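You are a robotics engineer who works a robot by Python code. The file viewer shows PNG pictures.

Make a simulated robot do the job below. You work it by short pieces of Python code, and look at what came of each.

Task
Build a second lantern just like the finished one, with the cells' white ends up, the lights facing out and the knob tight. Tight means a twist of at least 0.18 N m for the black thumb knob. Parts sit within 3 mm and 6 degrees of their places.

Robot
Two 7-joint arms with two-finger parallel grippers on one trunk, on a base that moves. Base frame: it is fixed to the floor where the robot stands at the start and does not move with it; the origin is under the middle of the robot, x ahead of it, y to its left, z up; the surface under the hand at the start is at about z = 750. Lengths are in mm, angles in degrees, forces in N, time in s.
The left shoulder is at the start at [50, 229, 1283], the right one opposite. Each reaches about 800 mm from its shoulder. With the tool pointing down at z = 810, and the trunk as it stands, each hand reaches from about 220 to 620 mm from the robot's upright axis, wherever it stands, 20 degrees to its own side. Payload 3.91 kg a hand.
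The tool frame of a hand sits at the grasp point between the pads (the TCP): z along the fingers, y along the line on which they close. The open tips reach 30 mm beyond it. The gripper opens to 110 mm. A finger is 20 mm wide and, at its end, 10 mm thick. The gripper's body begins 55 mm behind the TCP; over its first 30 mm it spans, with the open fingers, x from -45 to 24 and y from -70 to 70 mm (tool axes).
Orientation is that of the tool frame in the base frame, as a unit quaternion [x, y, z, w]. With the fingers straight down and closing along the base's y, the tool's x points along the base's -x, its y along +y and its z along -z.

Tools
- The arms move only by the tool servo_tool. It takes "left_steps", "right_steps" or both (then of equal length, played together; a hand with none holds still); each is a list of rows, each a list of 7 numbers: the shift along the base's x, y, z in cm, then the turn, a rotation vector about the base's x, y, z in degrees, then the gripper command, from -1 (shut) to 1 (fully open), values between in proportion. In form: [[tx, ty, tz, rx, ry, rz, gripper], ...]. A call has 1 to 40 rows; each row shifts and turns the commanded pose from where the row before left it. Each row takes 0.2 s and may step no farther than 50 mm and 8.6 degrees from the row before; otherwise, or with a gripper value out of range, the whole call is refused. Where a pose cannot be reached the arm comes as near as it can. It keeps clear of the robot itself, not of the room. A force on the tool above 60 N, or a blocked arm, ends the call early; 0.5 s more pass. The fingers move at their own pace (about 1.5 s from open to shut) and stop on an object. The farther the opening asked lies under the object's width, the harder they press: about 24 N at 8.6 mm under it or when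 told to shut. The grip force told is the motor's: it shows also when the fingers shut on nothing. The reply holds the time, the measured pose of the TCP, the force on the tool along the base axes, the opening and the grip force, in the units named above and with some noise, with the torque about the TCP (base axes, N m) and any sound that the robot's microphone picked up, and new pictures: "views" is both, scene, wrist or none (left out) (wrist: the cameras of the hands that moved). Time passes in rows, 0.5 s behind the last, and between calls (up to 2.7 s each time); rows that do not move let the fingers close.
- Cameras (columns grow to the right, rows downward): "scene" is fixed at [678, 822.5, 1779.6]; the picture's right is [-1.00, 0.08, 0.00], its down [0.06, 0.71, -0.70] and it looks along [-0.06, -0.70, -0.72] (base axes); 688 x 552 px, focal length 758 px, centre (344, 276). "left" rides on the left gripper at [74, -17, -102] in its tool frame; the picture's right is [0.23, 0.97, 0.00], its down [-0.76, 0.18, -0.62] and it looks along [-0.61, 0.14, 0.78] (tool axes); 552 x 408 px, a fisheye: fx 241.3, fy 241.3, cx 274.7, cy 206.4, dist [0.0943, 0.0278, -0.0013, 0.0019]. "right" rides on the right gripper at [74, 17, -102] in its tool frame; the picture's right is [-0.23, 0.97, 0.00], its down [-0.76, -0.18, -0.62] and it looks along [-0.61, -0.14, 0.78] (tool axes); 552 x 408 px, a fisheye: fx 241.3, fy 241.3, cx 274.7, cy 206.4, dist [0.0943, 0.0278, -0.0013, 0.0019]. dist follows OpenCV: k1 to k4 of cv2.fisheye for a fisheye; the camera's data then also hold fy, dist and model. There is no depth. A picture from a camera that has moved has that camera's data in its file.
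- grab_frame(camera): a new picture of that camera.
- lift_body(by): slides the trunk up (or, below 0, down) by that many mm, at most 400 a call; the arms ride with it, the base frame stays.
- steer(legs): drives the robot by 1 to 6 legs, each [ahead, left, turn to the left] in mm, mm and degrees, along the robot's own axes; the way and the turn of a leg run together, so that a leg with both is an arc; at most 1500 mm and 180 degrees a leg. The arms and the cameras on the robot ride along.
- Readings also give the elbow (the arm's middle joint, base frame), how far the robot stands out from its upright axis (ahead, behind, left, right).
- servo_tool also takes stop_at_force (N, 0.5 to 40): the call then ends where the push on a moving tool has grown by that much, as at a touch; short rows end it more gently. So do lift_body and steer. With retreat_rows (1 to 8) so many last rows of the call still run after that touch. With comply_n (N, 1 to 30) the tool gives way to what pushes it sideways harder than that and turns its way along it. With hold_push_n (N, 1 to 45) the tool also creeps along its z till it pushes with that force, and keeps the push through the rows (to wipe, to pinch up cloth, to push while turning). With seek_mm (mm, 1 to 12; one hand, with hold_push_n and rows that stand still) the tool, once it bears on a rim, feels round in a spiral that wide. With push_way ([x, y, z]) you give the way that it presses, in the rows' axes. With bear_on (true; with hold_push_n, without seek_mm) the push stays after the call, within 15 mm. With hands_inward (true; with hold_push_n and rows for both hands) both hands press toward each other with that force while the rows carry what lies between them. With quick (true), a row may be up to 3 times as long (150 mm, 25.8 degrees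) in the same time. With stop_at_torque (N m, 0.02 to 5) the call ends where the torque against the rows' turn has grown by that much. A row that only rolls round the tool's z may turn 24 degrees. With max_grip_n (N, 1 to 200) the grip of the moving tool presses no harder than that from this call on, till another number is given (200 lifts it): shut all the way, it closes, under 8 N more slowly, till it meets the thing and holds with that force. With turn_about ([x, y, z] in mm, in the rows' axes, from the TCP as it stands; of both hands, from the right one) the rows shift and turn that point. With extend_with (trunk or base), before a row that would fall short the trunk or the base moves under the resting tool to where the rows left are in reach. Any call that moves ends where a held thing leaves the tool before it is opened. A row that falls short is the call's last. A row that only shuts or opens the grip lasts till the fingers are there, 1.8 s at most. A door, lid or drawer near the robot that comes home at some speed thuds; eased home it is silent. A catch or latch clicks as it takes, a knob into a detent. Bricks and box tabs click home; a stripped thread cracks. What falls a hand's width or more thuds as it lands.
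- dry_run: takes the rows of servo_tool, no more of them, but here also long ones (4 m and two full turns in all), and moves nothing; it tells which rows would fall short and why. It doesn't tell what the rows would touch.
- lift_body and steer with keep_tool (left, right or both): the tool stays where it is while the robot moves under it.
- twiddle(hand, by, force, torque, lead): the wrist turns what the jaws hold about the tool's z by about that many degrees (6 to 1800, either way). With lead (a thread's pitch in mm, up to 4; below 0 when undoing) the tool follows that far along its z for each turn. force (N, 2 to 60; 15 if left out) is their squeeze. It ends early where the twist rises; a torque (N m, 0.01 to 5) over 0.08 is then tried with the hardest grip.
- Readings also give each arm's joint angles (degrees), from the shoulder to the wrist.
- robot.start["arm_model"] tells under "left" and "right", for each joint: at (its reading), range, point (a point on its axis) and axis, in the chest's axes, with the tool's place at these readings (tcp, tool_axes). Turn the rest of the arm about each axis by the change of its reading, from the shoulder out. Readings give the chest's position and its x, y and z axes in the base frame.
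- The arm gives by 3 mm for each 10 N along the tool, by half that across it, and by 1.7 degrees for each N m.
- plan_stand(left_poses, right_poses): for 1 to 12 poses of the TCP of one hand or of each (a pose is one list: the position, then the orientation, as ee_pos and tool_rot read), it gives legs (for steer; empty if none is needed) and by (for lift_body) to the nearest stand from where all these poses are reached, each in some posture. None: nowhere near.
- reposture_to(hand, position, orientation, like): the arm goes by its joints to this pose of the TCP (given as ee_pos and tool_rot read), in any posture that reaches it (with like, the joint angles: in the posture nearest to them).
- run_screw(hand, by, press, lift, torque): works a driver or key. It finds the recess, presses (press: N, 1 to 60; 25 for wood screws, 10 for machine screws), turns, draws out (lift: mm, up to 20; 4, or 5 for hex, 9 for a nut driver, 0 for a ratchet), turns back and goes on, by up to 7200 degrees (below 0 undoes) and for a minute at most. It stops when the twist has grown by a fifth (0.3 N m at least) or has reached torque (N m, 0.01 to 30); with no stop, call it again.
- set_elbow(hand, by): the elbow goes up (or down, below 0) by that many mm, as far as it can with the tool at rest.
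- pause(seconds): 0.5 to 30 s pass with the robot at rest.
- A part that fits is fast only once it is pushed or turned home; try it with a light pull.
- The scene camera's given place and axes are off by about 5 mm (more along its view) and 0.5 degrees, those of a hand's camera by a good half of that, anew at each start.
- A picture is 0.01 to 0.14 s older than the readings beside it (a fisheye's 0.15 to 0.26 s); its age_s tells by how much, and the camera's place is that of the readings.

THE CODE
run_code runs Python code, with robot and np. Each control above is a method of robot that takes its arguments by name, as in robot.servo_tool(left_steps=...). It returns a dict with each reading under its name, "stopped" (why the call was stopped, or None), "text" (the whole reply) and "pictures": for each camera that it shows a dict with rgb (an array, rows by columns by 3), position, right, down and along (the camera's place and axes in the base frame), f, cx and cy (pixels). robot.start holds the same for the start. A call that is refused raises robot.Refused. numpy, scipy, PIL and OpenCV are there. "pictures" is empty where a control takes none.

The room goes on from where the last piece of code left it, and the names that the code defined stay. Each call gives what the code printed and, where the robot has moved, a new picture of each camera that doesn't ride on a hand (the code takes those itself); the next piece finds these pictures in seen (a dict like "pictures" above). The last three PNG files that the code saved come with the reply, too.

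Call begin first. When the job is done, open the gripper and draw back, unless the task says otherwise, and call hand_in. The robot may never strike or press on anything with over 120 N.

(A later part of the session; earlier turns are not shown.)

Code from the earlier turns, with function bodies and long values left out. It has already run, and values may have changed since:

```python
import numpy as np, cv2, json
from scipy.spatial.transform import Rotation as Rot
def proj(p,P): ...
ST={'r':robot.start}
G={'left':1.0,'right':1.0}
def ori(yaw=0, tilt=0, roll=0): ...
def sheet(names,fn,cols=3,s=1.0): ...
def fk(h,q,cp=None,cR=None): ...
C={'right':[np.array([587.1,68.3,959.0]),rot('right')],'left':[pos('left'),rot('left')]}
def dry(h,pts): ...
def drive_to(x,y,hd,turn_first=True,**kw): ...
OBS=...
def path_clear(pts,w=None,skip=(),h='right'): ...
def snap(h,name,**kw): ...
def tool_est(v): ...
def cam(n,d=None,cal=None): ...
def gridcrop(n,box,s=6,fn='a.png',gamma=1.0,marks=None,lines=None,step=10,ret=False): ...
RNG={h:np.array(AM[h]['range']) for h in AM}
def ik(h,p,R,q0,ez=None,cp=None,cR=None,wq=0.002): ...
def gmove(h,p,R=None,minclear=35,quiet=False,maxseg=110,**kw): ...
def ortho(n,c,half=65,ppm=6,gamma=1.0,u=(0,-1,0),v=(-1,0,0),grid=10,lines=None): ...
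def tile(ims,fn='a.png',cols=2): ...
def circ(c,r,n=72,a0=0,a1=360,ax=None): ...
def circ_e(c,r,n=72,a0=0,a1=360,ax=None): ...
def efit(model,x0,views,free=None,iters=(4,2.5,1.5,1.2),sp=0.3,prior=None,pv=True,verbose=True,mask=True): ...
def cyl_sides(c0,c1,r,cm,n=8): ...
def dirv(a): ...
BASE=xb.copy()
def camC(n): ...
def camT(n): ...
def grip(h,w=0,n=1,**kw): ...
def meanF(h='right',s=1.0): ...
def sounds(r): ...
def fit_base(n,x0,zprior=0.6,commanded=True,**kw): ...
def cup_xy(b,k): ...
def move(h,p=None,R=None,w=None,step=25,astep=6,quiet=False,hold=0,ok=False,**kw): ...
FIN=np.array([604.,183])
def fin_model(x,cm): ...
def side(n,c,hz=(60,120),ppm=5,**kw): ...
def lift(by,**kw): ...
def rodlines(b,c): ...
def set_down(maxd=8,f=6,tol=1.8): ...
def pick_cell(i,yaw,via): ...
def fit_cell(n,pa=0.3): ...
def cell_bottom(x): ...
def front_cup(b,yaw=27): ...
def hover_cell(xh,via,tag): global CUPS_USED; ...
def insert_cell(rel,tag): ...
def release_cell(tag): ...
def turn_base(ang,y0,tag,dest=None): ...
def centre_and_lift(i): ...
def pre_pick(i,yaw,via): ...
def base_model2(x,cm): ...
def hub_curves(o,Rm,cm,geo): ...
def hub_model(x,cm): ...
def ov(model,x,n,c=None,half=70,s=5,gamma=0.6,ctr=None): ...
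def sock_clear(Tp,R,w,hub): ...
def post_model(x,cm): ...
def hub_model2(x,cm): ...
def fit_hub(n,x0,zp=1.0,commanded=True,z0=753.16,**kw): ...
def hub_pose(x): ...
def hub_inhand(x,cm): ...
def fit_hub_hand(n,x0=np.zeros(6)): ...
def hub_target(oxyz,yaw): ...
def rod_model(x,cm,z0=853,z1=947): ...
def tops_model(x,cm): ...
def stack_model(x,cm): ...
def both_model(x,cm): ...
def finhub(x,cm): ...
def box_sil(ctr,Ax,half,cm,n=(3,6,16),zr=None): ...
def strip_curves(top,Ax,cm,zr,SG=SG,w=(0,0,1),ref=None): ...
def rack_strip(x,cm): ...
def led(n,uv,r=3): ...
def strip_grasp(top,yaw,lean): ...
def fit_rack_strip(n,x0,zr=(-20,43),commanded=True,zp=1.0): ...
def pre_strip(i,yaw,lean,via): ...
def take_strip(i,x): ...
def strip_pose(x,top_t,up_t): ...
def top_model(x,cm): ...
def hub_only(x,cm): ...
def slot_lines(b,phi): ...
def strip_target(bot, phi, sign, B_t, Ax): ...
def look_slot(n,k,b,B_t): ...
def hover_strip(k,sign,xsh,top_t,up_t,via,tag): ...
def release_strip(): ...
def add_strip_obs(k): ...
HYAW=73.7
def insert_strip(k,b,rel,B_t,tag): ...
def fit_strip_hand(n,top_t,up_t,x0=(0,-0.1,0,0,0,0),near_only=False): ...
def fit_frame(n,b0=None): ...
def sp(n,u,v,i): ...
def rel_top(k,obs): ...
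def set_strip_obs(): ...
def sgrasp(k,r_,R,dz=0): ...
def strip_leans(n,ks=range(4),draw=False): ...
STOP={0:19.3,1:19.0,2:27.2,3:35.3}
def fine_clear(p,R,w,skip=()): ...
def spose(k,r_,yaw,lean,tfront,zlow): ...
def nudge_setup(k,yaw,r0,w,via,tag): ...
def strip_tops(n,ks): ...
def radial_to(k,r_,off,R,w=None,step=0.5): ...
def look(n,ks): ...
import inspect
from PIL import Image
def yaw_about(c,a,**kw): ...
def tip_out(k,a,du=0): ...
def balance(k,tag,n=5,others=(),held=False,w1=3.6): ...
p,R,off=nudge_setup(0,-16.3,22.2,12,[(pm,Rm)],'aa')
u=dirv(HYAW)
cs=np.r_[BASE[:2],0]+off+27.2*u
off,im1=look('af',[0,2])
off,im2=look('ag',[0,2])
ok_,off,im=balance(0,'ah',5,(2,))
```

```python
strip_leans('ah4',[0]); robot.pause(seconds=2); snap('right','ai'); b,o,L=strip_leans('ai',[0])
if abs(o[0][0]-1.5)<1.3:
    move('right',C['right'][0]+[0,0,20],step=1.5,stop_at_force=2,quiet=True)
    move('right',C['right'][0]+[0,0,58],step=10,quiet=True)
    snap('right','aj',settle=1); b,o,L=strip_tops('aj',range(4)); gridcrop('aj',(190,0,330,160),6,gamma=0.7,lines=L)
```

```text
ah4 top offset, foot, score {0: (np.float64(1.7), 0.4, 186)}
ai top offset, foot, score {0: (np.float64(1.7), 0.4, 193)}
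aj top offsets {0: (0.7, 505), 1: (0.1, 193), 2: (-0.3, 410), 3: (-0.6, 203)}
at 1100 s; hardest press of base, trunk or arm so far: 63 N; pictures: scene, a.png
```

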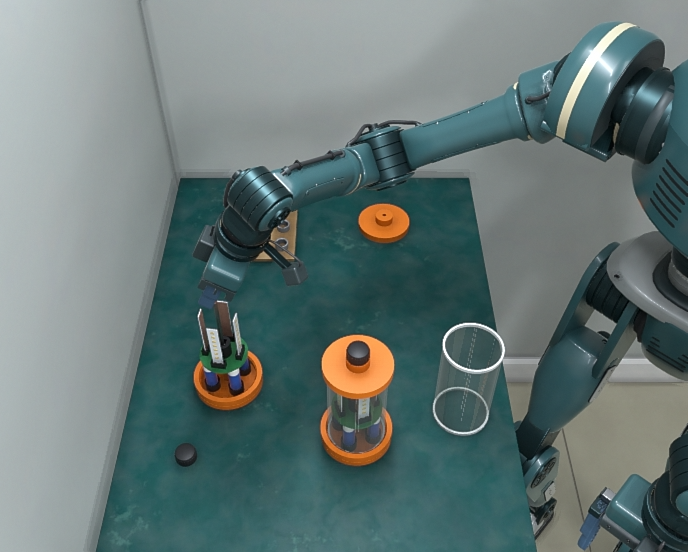

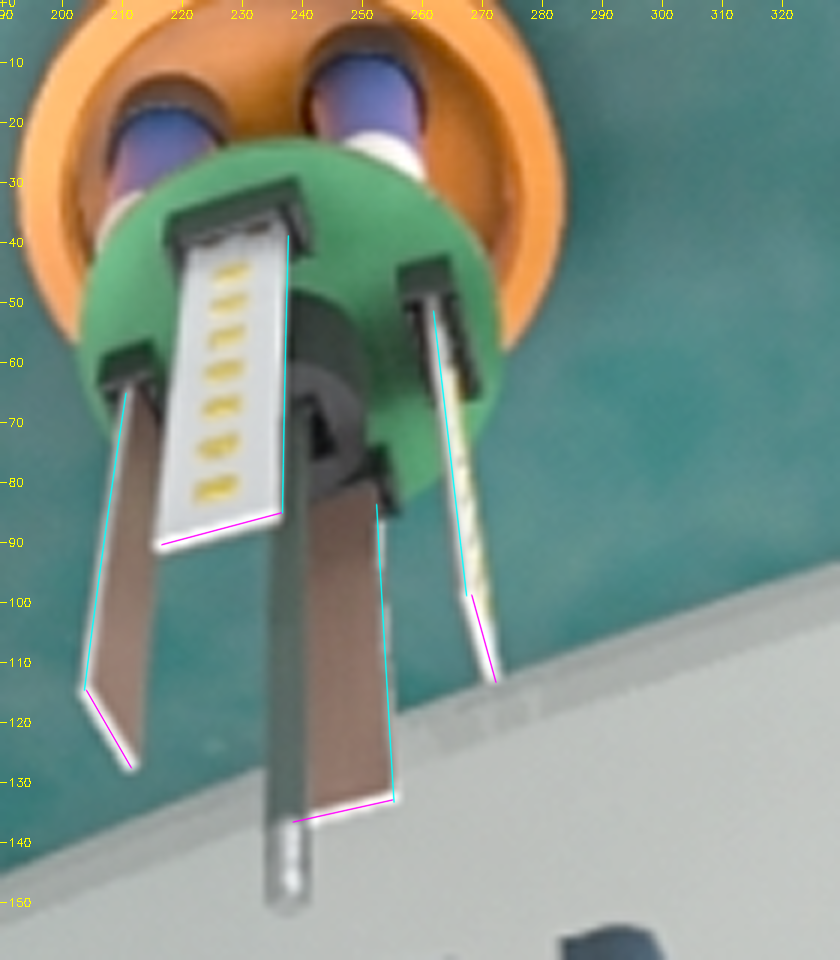

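```python
STOP.update({0:27.7,1:27.2,2:27.2,3:27.2})
for k in range(4):
    q=np.r_[BASE[:2],0]+27.2*dirv(HYAW+90*k); OBS['S%d'%k]=(q[0],q[1],8.2,922)
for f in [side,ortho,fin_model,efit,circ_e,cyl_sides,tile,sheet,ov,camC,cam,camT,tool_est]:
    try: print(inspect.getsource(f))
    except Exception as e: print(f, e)
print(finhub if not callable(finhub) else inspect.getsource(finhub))
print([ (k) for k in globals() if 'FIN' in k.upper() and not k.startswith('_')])
```

```text
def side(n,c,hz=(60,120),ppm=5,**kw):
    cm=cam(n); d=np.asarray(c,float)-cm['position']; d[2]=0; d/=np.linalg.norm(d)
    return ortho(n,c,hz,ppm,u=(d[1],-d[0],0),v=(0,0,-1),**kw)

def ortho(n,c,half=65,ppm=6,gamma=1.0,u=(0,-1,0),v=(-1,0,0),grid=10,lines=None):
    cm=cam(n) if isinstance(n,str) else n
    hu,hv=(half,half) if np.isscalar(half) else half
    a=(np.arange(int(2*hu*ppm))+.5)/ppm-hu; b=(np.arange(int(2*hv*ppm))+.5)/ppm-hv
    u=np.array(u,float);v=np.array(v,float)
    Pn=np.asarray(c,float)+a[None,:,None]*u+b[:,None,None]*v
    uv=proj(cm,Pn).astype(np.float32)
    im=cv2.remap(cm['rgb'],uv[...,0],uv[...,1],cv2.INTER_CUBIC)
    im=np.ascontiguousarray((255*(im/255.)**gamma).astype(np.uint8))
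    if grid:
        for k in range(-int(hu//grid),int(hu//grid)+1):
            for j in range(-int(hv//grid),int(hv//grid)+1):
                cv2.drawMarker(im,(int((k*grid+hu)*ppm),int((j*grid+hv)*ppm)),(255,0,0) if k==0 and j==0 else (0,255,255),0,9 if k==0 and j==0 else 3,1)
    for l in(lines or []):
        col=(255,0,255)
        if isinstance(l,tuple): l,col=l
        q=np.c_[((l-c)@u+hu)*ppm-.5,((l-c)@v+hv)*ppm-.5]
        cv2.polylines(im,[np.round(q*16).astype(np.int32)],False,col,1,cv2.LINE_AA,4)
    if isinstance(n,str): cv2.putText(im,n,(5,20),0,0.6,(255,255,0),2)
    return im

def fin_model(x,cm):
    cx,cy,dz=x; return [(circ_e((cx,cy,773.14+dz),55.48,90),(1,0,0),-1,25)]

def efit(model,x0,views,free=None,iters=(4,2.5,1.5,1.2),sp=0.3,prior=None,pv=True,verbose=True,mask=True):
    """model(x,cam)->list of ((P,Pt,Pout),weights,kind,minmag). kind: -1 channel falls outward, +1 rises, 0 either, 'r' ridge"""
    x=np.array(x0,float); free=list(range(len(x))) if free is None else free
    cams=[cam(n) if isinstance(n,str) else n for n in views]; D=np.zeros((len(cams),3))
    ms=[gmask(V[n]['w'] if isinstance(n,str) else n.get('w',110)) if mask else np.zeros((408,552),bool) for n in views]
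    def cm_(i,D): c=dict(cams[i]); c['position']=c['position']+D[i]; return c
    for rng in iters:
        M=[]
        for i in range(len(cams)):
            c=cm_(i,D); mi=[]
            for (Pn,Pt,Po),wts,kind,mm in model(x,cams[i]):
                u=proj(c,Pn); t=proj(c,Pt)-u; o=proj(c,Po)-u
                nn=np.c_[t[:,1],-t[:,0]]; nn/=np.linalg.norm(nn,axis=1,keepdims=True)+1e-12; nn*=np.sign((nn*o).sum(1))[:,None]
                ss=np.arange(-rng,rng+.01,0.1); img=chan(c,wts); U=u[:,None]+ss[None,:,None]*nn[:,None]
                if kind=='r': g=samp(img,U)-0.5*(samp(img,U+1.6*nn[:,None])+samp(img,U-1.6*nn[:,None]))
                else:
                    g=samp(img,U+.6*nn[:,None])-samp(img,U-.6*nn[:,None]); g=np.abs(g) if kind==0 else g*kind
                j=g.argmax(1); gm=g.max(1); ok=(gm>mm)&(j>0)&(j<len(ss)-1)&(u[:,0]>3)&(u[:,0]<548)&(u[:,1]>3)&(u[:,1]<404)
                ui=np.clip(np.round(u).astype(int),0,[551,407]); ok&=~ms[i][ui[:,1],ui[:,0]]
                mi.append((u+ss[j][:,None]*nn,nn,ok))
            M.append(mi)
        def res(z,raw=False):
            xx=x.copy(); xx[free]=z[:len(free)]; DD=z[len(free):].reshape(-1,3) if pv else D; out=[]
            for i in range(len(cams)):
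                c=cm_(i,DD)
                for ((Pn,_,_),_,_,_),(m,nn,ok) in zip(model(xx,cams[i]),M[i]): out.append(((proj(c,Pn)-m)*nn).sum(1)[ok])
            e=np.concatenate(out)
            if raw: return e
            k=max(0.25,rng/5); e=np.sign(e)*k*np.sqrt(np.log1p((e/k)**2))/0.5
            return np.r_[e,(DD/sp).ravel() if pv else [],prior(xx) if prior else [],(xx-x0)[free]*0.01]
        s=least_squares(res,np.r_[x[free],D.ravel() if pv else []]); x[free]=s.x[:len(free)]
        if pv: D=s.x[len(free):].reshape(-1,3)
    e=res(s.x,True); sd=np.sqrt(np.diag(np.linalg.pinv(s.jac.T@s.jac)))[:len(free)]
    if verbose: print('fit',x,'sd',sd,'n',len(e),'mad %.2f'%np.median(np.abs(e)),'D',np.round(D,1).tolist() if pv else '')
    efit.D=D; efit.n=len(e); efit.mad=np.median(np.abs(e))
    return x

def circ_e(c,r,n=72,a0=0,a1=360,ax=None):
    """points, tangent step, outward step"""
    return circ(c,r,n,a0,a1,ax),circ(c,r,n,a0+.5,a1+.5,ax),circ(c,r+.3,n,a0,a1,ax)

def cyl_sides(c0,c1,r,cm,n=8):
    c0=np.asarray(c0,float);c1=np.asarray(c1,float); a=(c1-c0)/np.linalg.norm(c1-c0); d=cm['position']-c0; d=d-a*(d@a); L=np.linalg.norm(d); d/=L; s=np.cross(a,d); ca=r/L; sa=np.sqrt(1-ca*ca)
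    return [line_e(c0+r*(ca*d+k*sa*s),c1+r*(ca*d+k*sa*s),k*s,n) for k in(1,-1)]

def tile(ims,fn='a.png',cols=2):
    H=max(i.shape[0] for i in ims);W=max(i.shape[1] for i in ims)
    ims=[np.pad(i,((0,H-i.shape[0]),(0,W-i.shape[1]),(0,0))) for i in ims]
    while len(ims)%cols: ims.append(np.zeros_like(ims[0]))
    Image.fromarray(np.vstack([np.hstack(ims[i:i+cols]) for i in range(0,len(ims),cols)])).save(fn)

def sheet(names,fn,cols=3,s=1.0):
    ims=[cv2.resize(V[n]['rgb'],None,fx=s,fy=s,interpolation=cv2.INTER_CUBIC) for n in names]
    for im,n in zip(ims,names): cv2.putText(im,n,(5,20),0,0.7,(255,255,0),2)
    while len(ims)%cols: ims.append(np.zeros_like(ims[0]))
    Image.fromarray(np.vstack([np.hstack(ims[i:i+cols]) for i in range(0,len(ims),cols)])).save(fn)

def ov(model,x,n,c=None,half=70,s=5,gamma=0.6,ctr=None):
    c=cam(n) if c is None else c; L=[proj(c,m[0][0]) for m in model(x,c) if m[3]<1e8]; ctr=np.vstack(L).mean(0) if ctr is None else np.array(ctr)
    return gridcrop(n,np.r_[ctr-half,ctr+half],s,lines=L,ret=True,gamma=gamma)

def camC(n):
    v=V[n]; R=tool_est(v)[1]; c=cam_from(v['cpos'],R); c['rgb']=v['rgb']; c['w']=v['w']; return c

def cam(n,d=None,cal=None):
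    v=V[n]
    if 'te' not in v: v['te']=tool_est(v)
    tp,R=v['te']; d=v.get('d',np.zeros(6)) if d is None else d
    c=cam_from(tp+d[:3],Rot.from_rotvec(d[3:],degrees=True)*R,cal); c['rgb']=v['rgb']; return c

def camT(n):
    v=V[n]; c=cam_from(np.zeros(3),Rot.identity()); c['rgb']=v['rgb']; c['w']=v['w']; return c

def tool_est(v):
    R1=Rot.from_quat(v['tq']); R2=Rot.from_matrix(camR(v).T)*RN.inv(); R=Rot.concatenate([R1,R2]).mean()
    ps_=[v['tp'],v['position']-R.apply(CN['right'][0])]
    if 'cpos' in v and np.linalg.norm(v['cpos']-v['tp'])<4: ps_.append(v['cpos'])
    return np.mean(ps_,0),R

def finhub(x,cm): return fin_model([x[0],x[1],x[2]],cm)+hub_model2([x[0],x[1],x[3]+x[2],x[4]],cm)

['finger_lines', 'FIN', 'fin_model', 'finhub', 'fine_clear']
at 1100 s; hardest press of base, trunk or arm so far: 63 N; pictures: none, as the robot has not moved
```

```python
print(FIN)
for n in ['f1','f2','f3','v0','x3','ag']:
    c=cam(n); print(n,c['position'].round(),np.round(proj(c,np.array([605.3,191.5,870.]))))
xf=efit(finhub,[605.3,191.5,0,830.5,0],['f1','f2','f3'],free=[0,1,2,3]) if False else None
ims=[]
for n in ['f1','f2','f3','x3']:
    ims.append(side(n,[605.3,191.5,860],(55,115),4,gamma=0.7,grid=0))
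tile(ims,'a.png',4)
```

```text
[604. 183.]
f1 [528. -51. 881.] [313. 219.]
f2 [529. -50. 904.] [300. 154.]
f3 [530. -52. 956.] [295. 109.]
v0 [ 722.  -39. 1003.] [471. 137.]
x3 [ 724.  -40. 1000.] [476. 140.]
ag [ 688.  150. 1002.] [ 223. -465.]
at 1100 s; hardest press of base, trunk or arm so far: 63 N; pictures: a.png
```

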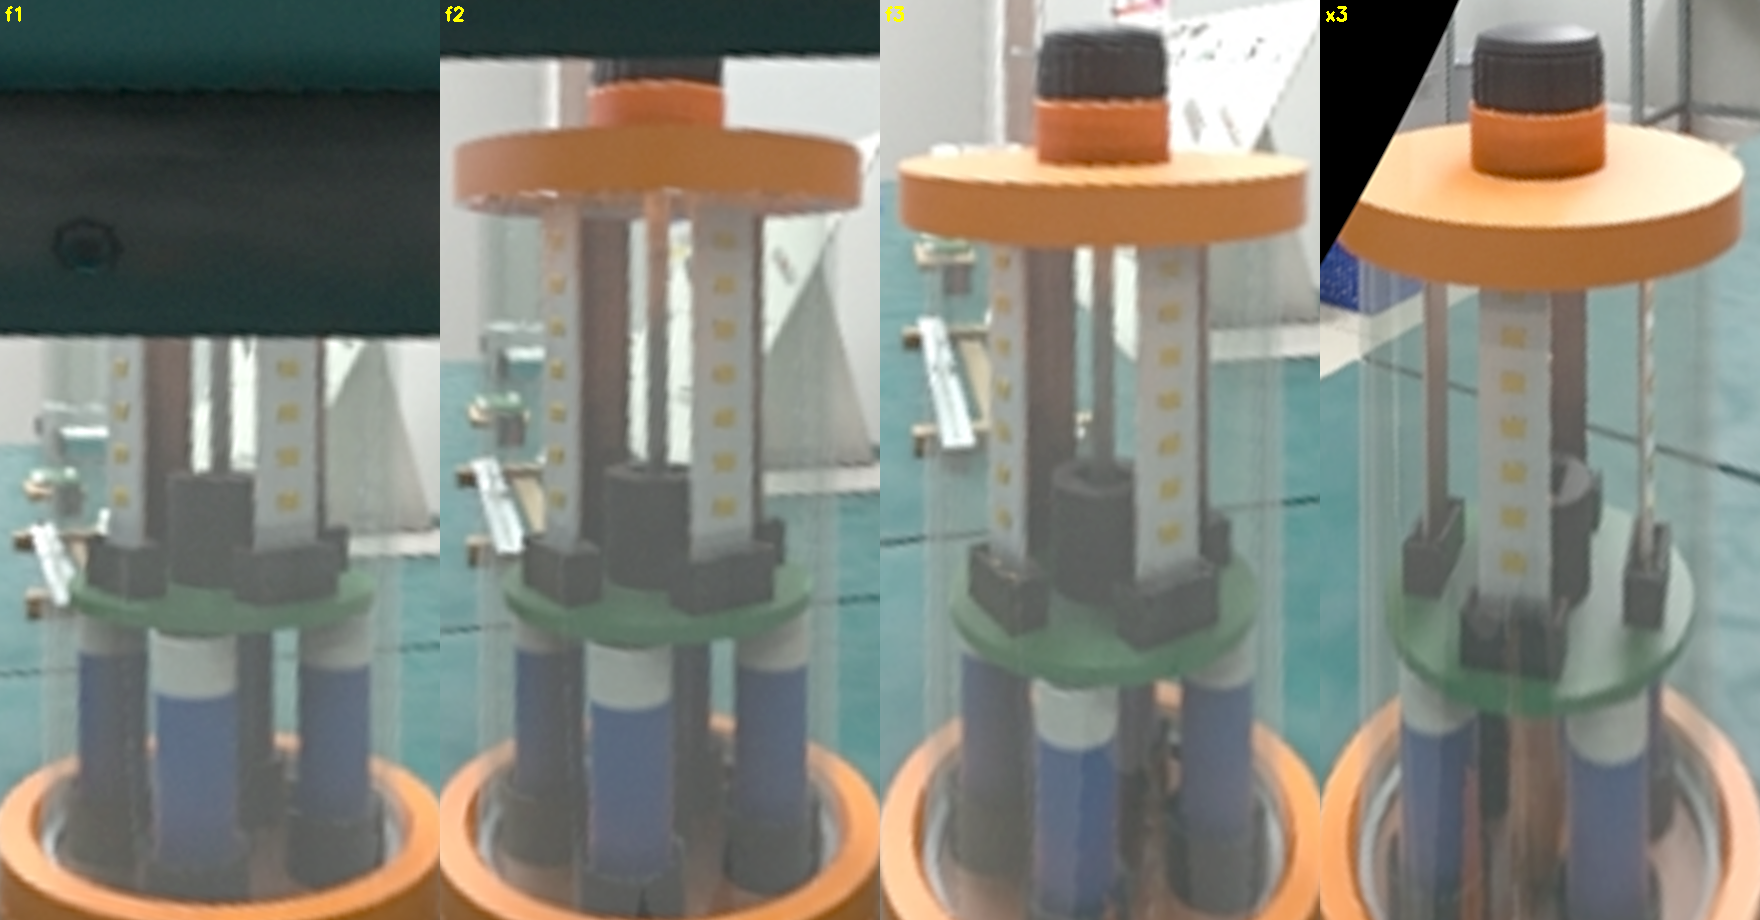

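```python
def face(n,c,phi,z=875,ppm=8,cm=None):
    cm=cam(n) if cm is None else cm
    u=dirv(phi); v=dirv(phi+90)
    return ortho(cm,np.r_[c[:2],z]+28.0*u,(14,52),ppm,gamma=0.8,u=v,v=(0,0,-1),grid=0)
def ledz(im,z=875,ppm=8):
    a=im.astype(float); y=(a[...,0]+a[...,1])/2-a[...,2]; s=y[:,int(8*ppm):int(20*ppm)].mean(1)
    from scipy.signal import find_peaks
    s=cv2.GaussianBlur(s[:,None],(1,0),sigmaX=0.1,sigmaY=ppm*1.0).ravel()
    pk,_=find_peaks(s,prominence=4,distance=6*ppm); return np.round(z+52-(pk+.5)/ppm,1)
ims=[]
for n in ['f1','f2','f3']:
    b=efit(fin_model,[605.3,191.5,0],[n],pv=False,prior=lambda x:[x[2]/1.0],verbose=False)
    im=face(n,b,-75,z=875+b[2]); print(n,b,ledz(im)); ims.append(im)
for n,k in [('aj',1),('w15',2),('z9',2),('aa1',1)]:
    c=camC(n); b=efit(top_model,[*BASE[:2],HYAW,0],[c],pv=False,prior=lambda x:[x[3]/1.5,(x[2]-HYAW)/0.7],verbose=False)
    im=face(n,b,b[2]+90*k,z=875+b[3],cm=c); print(n,b,ledz(im)); ims.append(im)
tile(ims,'a.png',7)
```

```text
f1 [605.64 191.59  -0.23] [883.1 873.1 862.8 852.8 826.7]
f2 [604.92 192.16   0.51] [913.6 903.6 893.3 883.2 873.2 862.9 852.9]
f3 [606.36 191.74  -0.46] [903.1 892.9 882.9 872.8 862.7 852.7]
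aj [803.96  74.82  74.9    0.34] [912.9 903.1 892.9 883.2 873.2 863.2 853.1]
w15 [805.3   73.73  74.28  -0.9 ] [922.9 912.1 902.1 891.9 882.2 872.2 862.1 852.1]
z9 [804.91  74.16  73.94  -0.6 ] [912.1 901.9 891.8 881.8 871.7 861.4 851.3]
aa1 [805.04  74.9   74.24  -1.35] [913.3 903.2 893.1 882.9 872.8 862.6 852.4]
at 1100 s; hardest press of base, trunk or arm so far: 63 N; pictures: a.png
```

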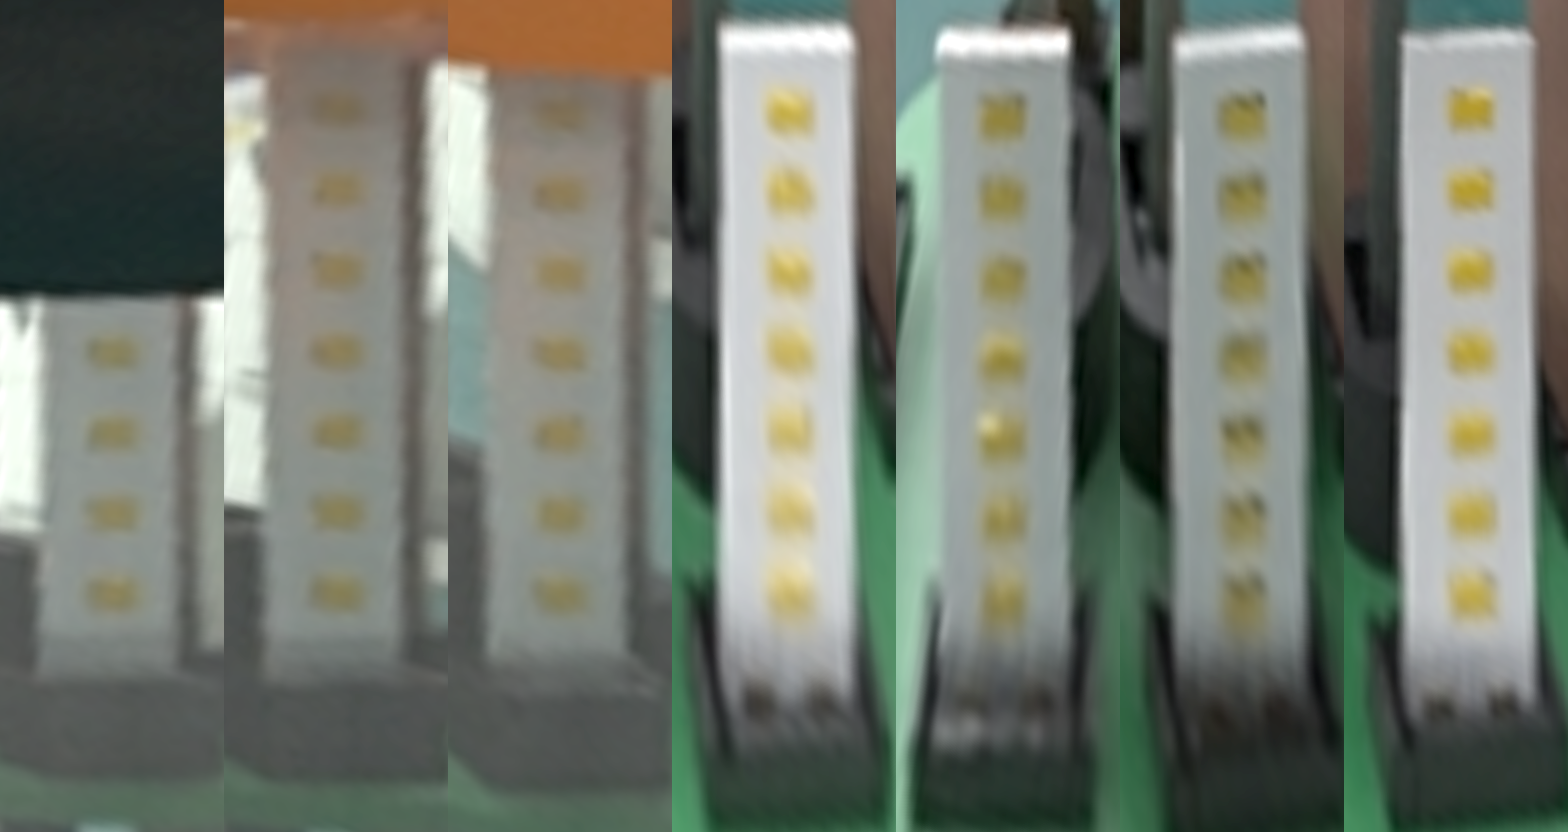

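```python
print(RNG['right'])
def chest(x,y,hd,z): 
    return np.array([x+3.6,y,z]),Rot.from_euler('z',hd,degrees=True).as_matrix()
q0=ST['r']['right_joint angles']
a,b,pt,_=fk('right',q0); print('links',np.linalg.norm(pt[3]-pt[1]),np.linalg.norm(pt[5]-pt[3]),np.linalg.norm(a-pt[5]),pt.round())
def tryik(p,R,cp,cR,ezs=(1050,1120,1190,1260)):
    for ez in ezs:
        q,e=ik('right',np.array(p,float),R,q0,ez,cp,cR); pt=fk('right',q,cp,cR)[2]
        print('    ez',ez,q.round(),'e %.1f'%e,pt[3].round())
for lean in(20,30,40):
  for zc in (1280,):
    print('lean',lean,'high'); tryik([794,75,1135],ori(10,lean),*chest(88,122,41.8,zc),ezs=(1120,1200,1280))
    print('lean',lean,'low'); tryik([794,75,910],ori(10,lean),*chest(88,122,41.8,zc),ezs=(1080,1150))
    print('lean',lean,'pick'); tryik([422,157,910],ori(20,lean),*chest(-130,150,41.8,zc),ezs=(1080,1150))
```

```text
[[ -66.  170.]
 [ -23.  147.]
 [-147.  147.]
 [   2.  144.]
 [-164.  164.]
 [-115.  115.]
 [-172.  172.]]
links 310.644717227364 300.7129849375863 190.0000143051566 [[ 239.   33. 1223.]
 [ 282.  -15. 1223.]
 [ 357.  -41. 1175.]
 [ 543.  -86. 1071.]
 [ 610.  -21. 1101.]
 [ 720.  128. 1187.]
 [ 742.  122. 1137.]]
lean 20 high
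    ez 1120 [  40.   45.    2.   91.   33. -114.   24.] e 0.0 [ 543.  -76. 1124.]
    ez 1200 [ 47.  66. -25.  91.  59. -98.  40.] e 0.0 [ 550. -149. 1200.]
    ez 1280 [ 88.  76. -82.  91.  75. -83.  47.] e 0.0 [ 549. -174. 1280.]
lean 20 low
    ez 1080 [ 18.  46. -10.  80.  36. -77.  32.] e 0.0 [ 494. -122. 1080.]
    ez 1150 [ 30.  61. -40.  80.  53. -65.  45.] e 0.0 [ 529. -151. 1150.]
lean 20 pick
    ez 1080 [  4.  51. -18. 112.  34. -81.  51.] e 0.0 [ 244. -142. 1080.]
    ez 1150 [ 20.  65. -44. 112.  41. -71.  65.] e 0.0 [ 293. -152. 1150.]
lean 30 high
    ez 1120 [  31.   50.    2.   99.   35. -104.   30.] e 0.0 [ 530. -112. 1120.]
    ez 1200 [ 38.  69. -21.  99.  54. -89.  45.] e 0.0 [ 537. -173. 1200.]
    ez 1280 [ 88.  80. -84.  99.  67. -75.  53.] e 0.0 [ 537. -193. 1280.]
lean 30 low
    ez 1080 [ 12.  48. -10.  86.  31. -67.  39.] e 0.0 [ 480. -146. 1080.]
    ez 1150 [ 24.  64. -39.  86.  41. -57.  55.] e 0.0 [ 518. -169. 1150.]
lean 30 pick
    ez 1080 [ -3.  51. -18. 116.  22. -74.  56.] e 0.0 [ 229. -158. 1080.]
    ez 1150 [ 14.  66. -44. 116.  27. -66.  73.] e 0.0 [ 285. -163. 1150.]
lean 40 high
    ez 1120 [ 22.  54.   4. 106.  34. -93.  36.] e 0.0 [ 514. -144. 1120.]
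    ez 1200 [ 26.  72. -15. 106.  47. -81.  50.] e 0.0 [ 523. -194. 1200.]
    ez 1280 [ 89.  84. -89. 106.  56. -68.  61.] e 0.0 [ 525. -208. 1280.]
lean 40 low
    ez 1080 [  6.  50. -11.  91.  21. -58.  48.] e 0.0 [ 467. -164. 1080.]
    ez 1150 [ 19.  65. -39.  91.  27. -51.  67.] e 0.0 [ 510. -180. 1150.]
lean 40 pick
    ez 1080 [ -8.  51. -18. 118.   9. -67.  63.] e 0.0 [ 216. -170. 1080.]
    ez 1150 [ 11.  67. -47. 118.  11. -63.  83.] e 0.0 [ 279. -169. 1150.]
at 1100 s; hardest press of base, trunk or arm so far: 63 N; pictures: none, as the robot has not moved
```

```python
lift(55)
G['right']=1
gmove('right',[690,30,1075],ori(15,22))
drive_to(-130,150,41.8)
snap('right','g0',save='a.png')
```

```text
None [91.1, 120.8, 1277.4] [88.0, 122.0, 41.8]
right t 1101.5 pos [796.8, 106.3, 1069.4] ytr [-14.24  24.85  -0.51] F [0.4, -0.2, 0.0] M [-0.01, -0.02, -0.01] w 9.3 gf 0.1 elb [543.2, -88.2, 1132.3] q [39.2, 49.0, -18.2, 89.4, 31.7, -103.9, 60.6] stop None
[('back', 196), ('finknob', 219), ('fin', 227)] [('globe', 417), ('fin', 442), ('table', 445)]
right t 1103.7 pos [689.9, 28.6, 1076.9] ytr [14.7  22.13  0.29] F [0.4, 1.0, -0.8] M [-0.01, 0.02, 0.0] w 109.7 gf 0.1 elb [466.9, -223.9, 1139.6] q [-8.0, 63.0, 21.3, 119.6, 55.7, -96.7, 42.0] stop None
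   err [-0.1  -1.4   1.9   0.29 -0.06 -0.19] clr [('side', 143), ('finknob', 281), ('back', 285)]
[[-143.77631116391103, 166.11075325847582, 0.0]] -> [-129.1, 151.8, 41.8] None [-127.2, 150.6, 1277.9]
right t 1105.6 pos [470.7, 57.8, 1076.4] ytr [14.34 21.88  0.27] F [0.4, -0.6, 0.1] M [0.0, 0.01, -0.01] w 109.7 gf 0.1 elb [249.5, -195.8, 1142.7] q [-7.9, 63.0, 21.0, 119.5, 55.6, -96.7, 42.1] stop None
left t 1105.6 pos [127.0, 560.3, 1068.1] ytr [41.69  0.11 -0.04] F [-0.3, -0.4, -0.3] M [-0.02, -0.04, -0.01] w 110.1 gf 0.2 elb [-151.7, 639.5, 1192.1] q [70.3, 33.4, -67.8, 99.8, -104.6, 103.2, -118.4] stop None
[('side', 154), ('globe', 276), ('finknob', 321)] [('globe', 512), ('fin', 587), ('finknob', 606)]
at 1106 s; hardest press of base, trunk or arm so far: 63 N; pictures: scene, g0.png
```

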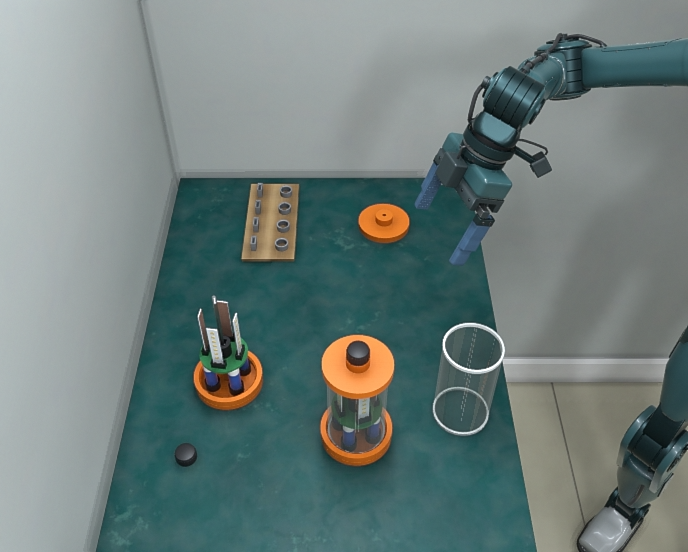

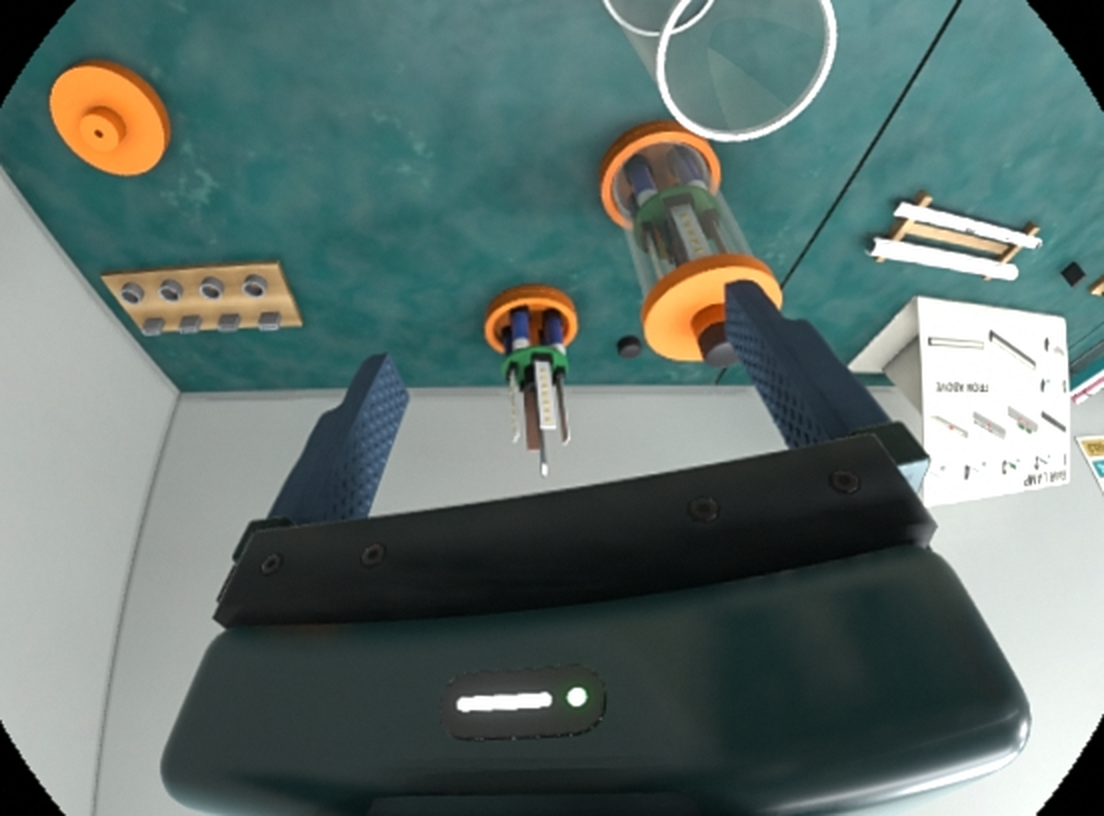

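```python
R=ori(15,22); C['right'][1]=R*ori(15,22).inv()*C['right'][1]
pts=[([415,150,1040],R),([385,110,1000],R),([405,150,985],R)]
print(path_clear(pts)); print(dry('right',pts))
for i,(p_,R_) in enumerate(pts):
    gmove('right',p_,R_); snap('right','g%d'%(i+1))
sheet(['g1','g2','g3'],'a.png',2,1.4)
```

```text
[('globe', 76.6), ('globe', 37.7), ('globe', 23.9)]
every row is in reach
right t 1108.6 pos [417.3, 149.3, 1040.7] ytr [14.96 21.89  0.15] F [0.5, -0.4, -0.2] M [-0.01, -0.03, 0.01] w 109.7 gf 0.2 elb [278.2, -145.5, 1112.8] q [11.4, 57.1, -8.9, 125.8, 45.2, -100.6, 58.2] stop None
   err [ 2.3  -0.7   0.7   0.11  0.14  0.02] clr [('side', 207), ('globe', 226), ('fin', 301)]
right t 1110.4 pos [386.3, 108.4, 999.4] ytr [14.94 22.02  0.26] F [0.7, 0.2, -0.5] M [-0.01, 0.02, -0.02] w 109.7 gf 0.2 elb [233.6, -194.8, 1122.7] q [-11.9, 60.4, 3.0, 132.2, 42.3, -90.9, 60.0] stop None
   err [ 1.3  -1.6  -0.6   0.23  0.05  0.03] clr [('side', 151), ('globe', 211), ('fin', 298)]
right t 1112.1 pos [405.8, 150.5, 984.6] ytr [14.94 21.87  0.16] F [1.1, -0.6, -0.5] M [-0.03, 0.0, -0.02] w 109.7 gf 0.1 elb [254.1, -151.4, 1096.0] q [4.2, 54.6, -11.7, 124.3, 37.7, -93.4, 58.9] stop None
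   err [ 0.8   0.5  -0.4   0.11  0.16  0.  ] clr [('globe', 184), ('side', 198), ('fin', 265)]
at 1113 s; hardest press of base, trunk or arm so far: 63 N; pictures: scene, a.png
```

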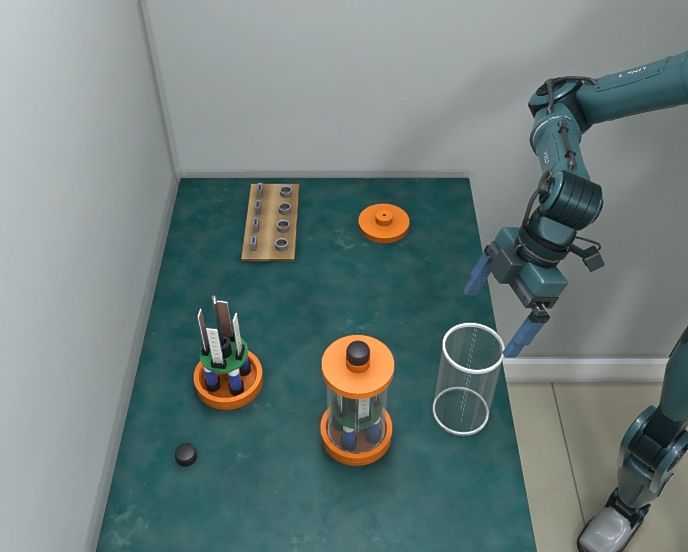

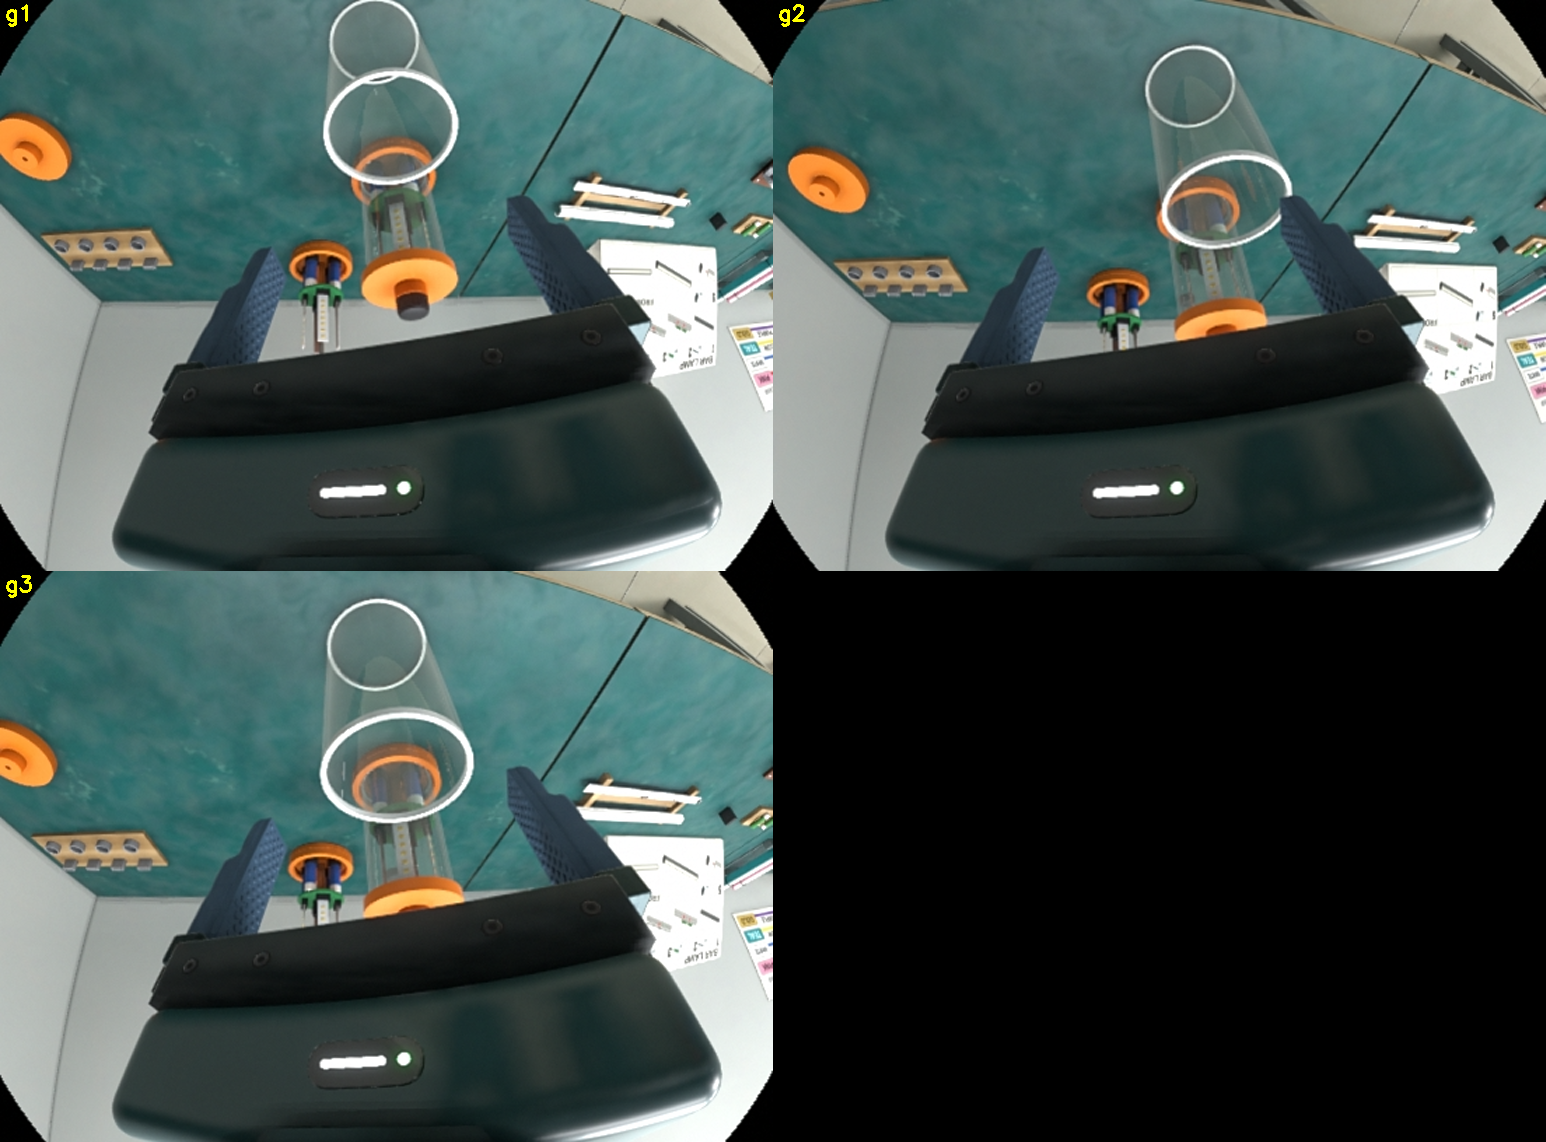

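```python
def ring_edges(c,a,ro,ri,hr,cm,mm=25,n=30,wt=(1,0,0),parts=(0,1,2,3)):
    """ring whose underside centre is c, axis a (up), height hr; silhouette edges seen from above"""
    a=np.asarray(a,float)/np.linalg.norm(a); d=cm['position']-c; d=d-a*(d@a); d/=np.linalg.norm(d); s=np.cross(a,d)
    def arc(z,r,a0,a1,sg):
        t=np.radians(np.linspace(a0,a1,n)); f=lambda t,r:c+a*z+r*(np.outer(np.cos(t),d)+np.outer(np.sin(t),s))
        return f(t,r),f(t+.01,r),f(t,r+.3*sg)
    E=[(arc(0,ro,-65,65,1),wt,-1,mm),(arc(hr,ro,-295,-65,1),wt,-1,mm),(arc(hr,ri,-65,65,-1),wt,-1,mm),(arc(0,ri,-295,-65,-1),wt,-1,mm)]
    return [E[i] for i in parts]
def globe_model(x,cm):
    cx,cy,zb,H,ro,ri,hr=x; up=np.array([0,0,1.])
    return ring_edges(np.array([cx,cy,zb]),up,ro,ri,hr,cm)+ring_edges(np.array([cx,cy,zb+H-hr]),up,ro,ri,hr,cm)
x0=[432,157,750,168,45,42,3]
ims=[ov(globe_model,x0,n,half=100,s=3,gamma=1) for n in['g1','g2','g3']]; tile(ims,'a.png',3)
```

```text
at 1113 s; hardest press of base, trunk or arm so far: 63 N; pictures: a.png
```

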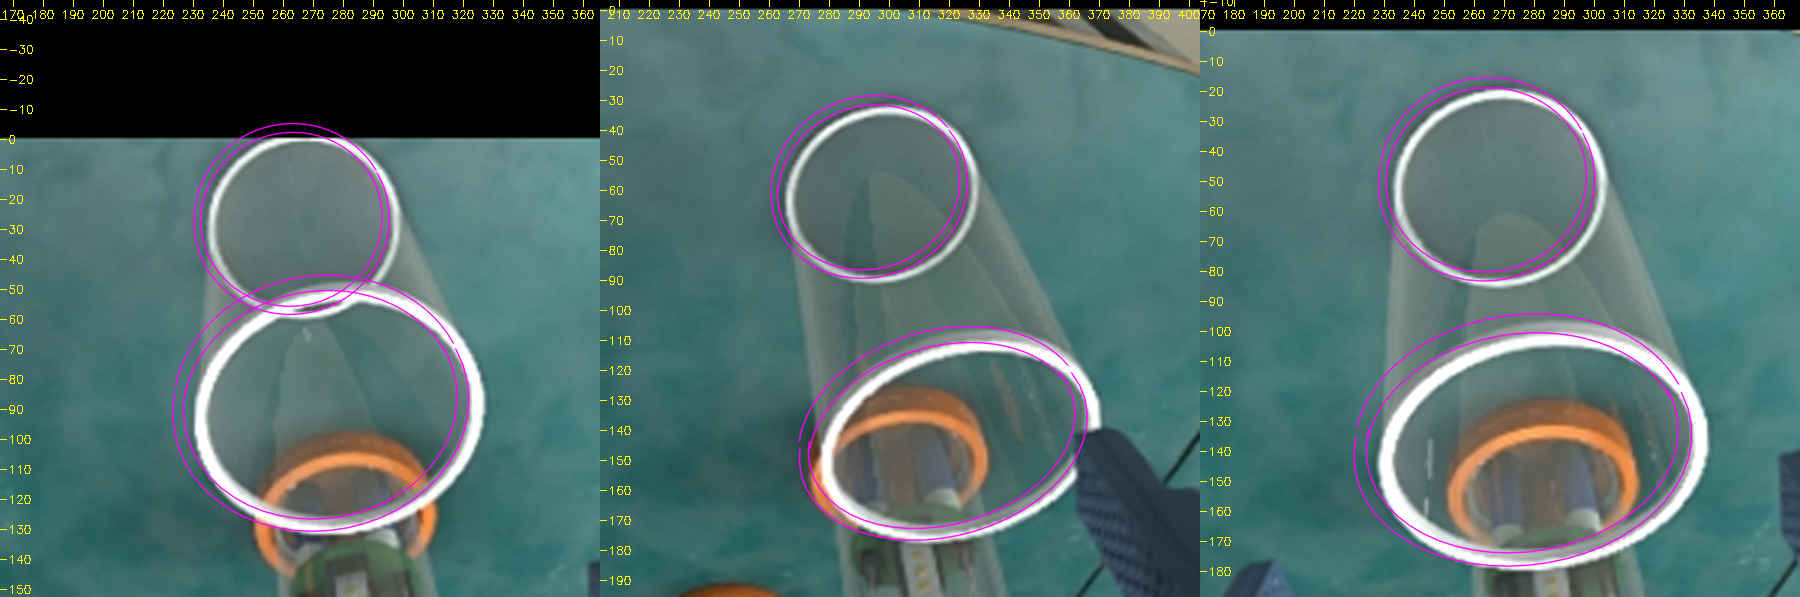

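```python
x=efit(globe_model,[434,163,750,168,44,41,2.5],['g1','g2','g3'],free=[0,1,3],iters=(6,4,3))
x=efit(globe_model,x,['g1','g2','g3'],prior=lambda x:[(x[2]-750)/1.0])
GLB=x.copy()
ims=[ov(globe_model,x,n,half=85,s=4,gamma=1) for n in['g2','g3']]; tile(ims,'a.png',2)
for n in ['g1','g2']: print(efit(fin_model,[605.3,191.5,0],[n],pv=False,prior=lambda x:[x[2]/1.0],verbose=False))
```

```text
fit [434.71 163.13 750.   167.09  44.    41.     2.5 ] sd [0.19 0.18 0.14] n 676 mad 0.34 D [[0.3, 0.2, -1.1], [-0.1, -0.4, -0.6], [-0.2, 0.2, -1.2]]
fit [435.61 163.26 751.12 165.28  44.77  41.37   0.39] sd [0.44 0.21 0.88 0.49 0.14 0.12 0.18] n 661 mad 0.10 D [[0.3, 0.2, 0.1], [-0.0, -0.4, 0.1], [-0.3, 0.2, -0.3]]
[605.01 191.79  -0.27]
[605.09 192.28  -0.48]
at 1113 s; hardest press of base, trunk or arm so far: 63 N; pictures: a.png
```

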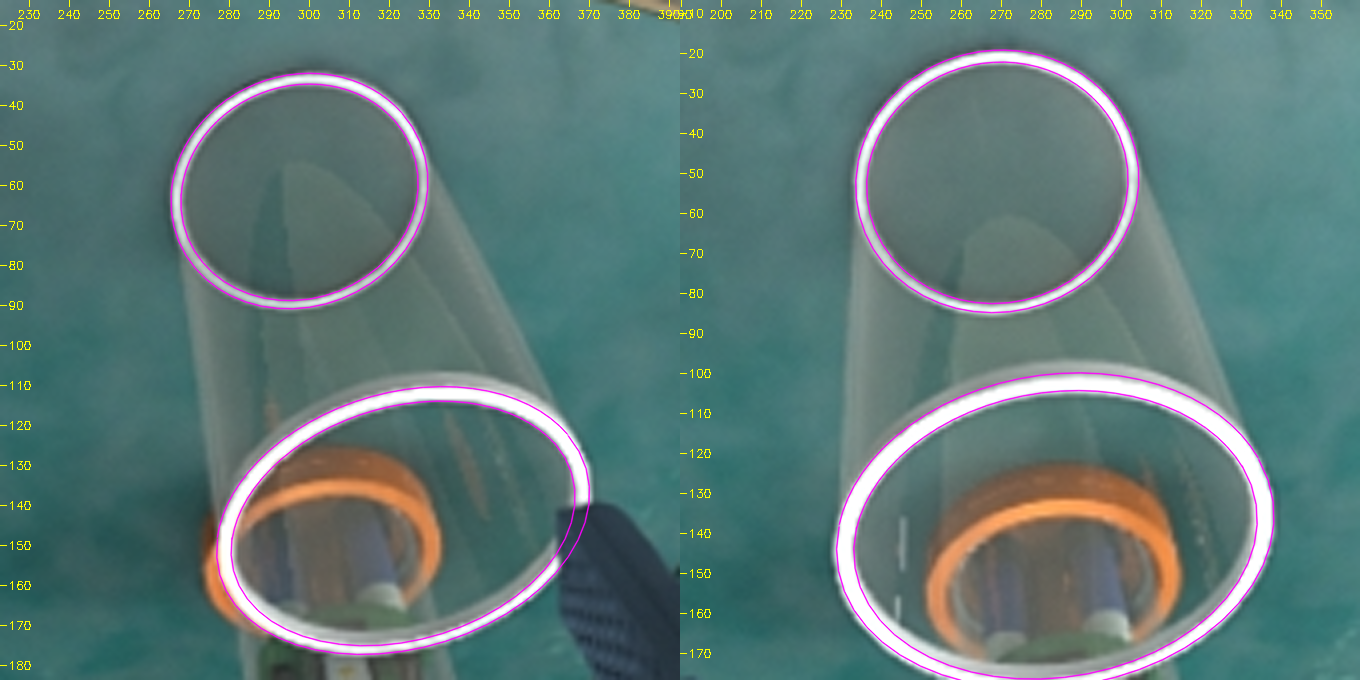

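```python
def annulus(c,a,ro,ri,mm=25,n=48,wt=(1,0,0)):
    a=np.asarray(a,float)/np.linalg.norm(a); e1=np.cross(a,[0.3,1,0.1]); e1/=np.linalg.norm(e1); e2=np.cross(a,e1); ax=(e1,e2)
    o=circ_e(c,ro,n,ax=ax); i=(circ(c,ri,n,ax=ax),circ(c,ri,n,.5,360.5,ax),circ(c,ri-.3,n,ax=ax))
    return [(o,wt,-1,mm),(i,wt,-1,mm)]
def globe2(x,cm):
    cx,cy,zb,H,ro,ri=x; up=[0,0,1.]
    return annulus(np.array([cx,cy,zb+3]),up,ro+.15,ri-.15)+annulus(np.array([cx,cy,zb+H]),up,ro,ri)
GLB=efit(globe2,[435,163.2,750,167,44.6,41.4],['g1','g2','g3'],prior=lambda x:[(x[2]-750)/0.5])
OBS['globe']=(GLB[0],GLB[1],45,918)
f_=dirv(15); R=ori(15,22)
pg=np.r_[GLB[:2],GLB[2]+GLB[3]-25]-4*f_
x=efit(globe2,GLB,[camC('g3')],free=[0,1,2],pv=False); off=np.r_[x[:3]-GLB[:3]]; print(off)
move('right',pg+off+[0,0,70],R,step=10,quiet=True)
move('right',pg+off+[0,0,25],R,step=6,quiet=True,stop_at_force=2.5)
snap('right','g4'); x=efit(globe2,GLB,[camC('g4')],free=[0,1,2],pv=False); off=np.r_[x[:3]-GLB[:3]]; print(off)
move('right',pg+off,R,step=4,stop_at_force=2.5)
snap('right','g5',save='a.png'); x=efit(globe2,GLB,[camC('g5')],free=[0,1,2],pv=False); off=np.r_[x[:3]-GLB[:3]]; print(off, R.inv().apply(pg+off-C['right'][0]))
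```

```text
fit [434.81 163.03 750.14 166.99  44.56  41.11] sd [0.29 0.19 0.48 0.28 0.09 0.08] n 531 mad 0.19 D [[0.2, 0.1, 0.0], [0.1, -0.3, 0.1], [-0.3, 0.2, -0.2]]
fit [434.07 162.92 750.17 166.99  44.56  41.11] sd [0.16 0.08 0.22] n 187 mad 0.19 D 
[-0.74 -0.11  0.03]
fit [433.64 163.45 749.81 166.99  44.56  41.11] sd [0.12 0.08 0.09] n 159 mad 0.20 D 
[-1.17  0.42 -0.33]
right t 1119.5 pos [431.8, 161.8, 892.6] ytr [14.94 21.87  0.16] F [0.1, -0.5, -0.7] M [-0.05, -0.02, -0.01] w 109.7 gf 0.0 elb [240.7, -132.0, 1067.9] q [4.3, 47.8, -19.1, 108.8, 28.7, -80.0, 54.5] stop None
   err [ 2.02 -0.61  0.8 ] [0.11 0.16 0.  ]
fit [432.69 163.1  749.86 166.99  44.56  41.11] sd [0.15 0.1  0.26] n 102 mad 0.24 D 
[-2.12  0.07 -0.28] [ 0.92 -0.09 -0.42]
at 1120 s; hardest press of base, trunk or arm so far: 63 N; pictures: scene, g5.png
```

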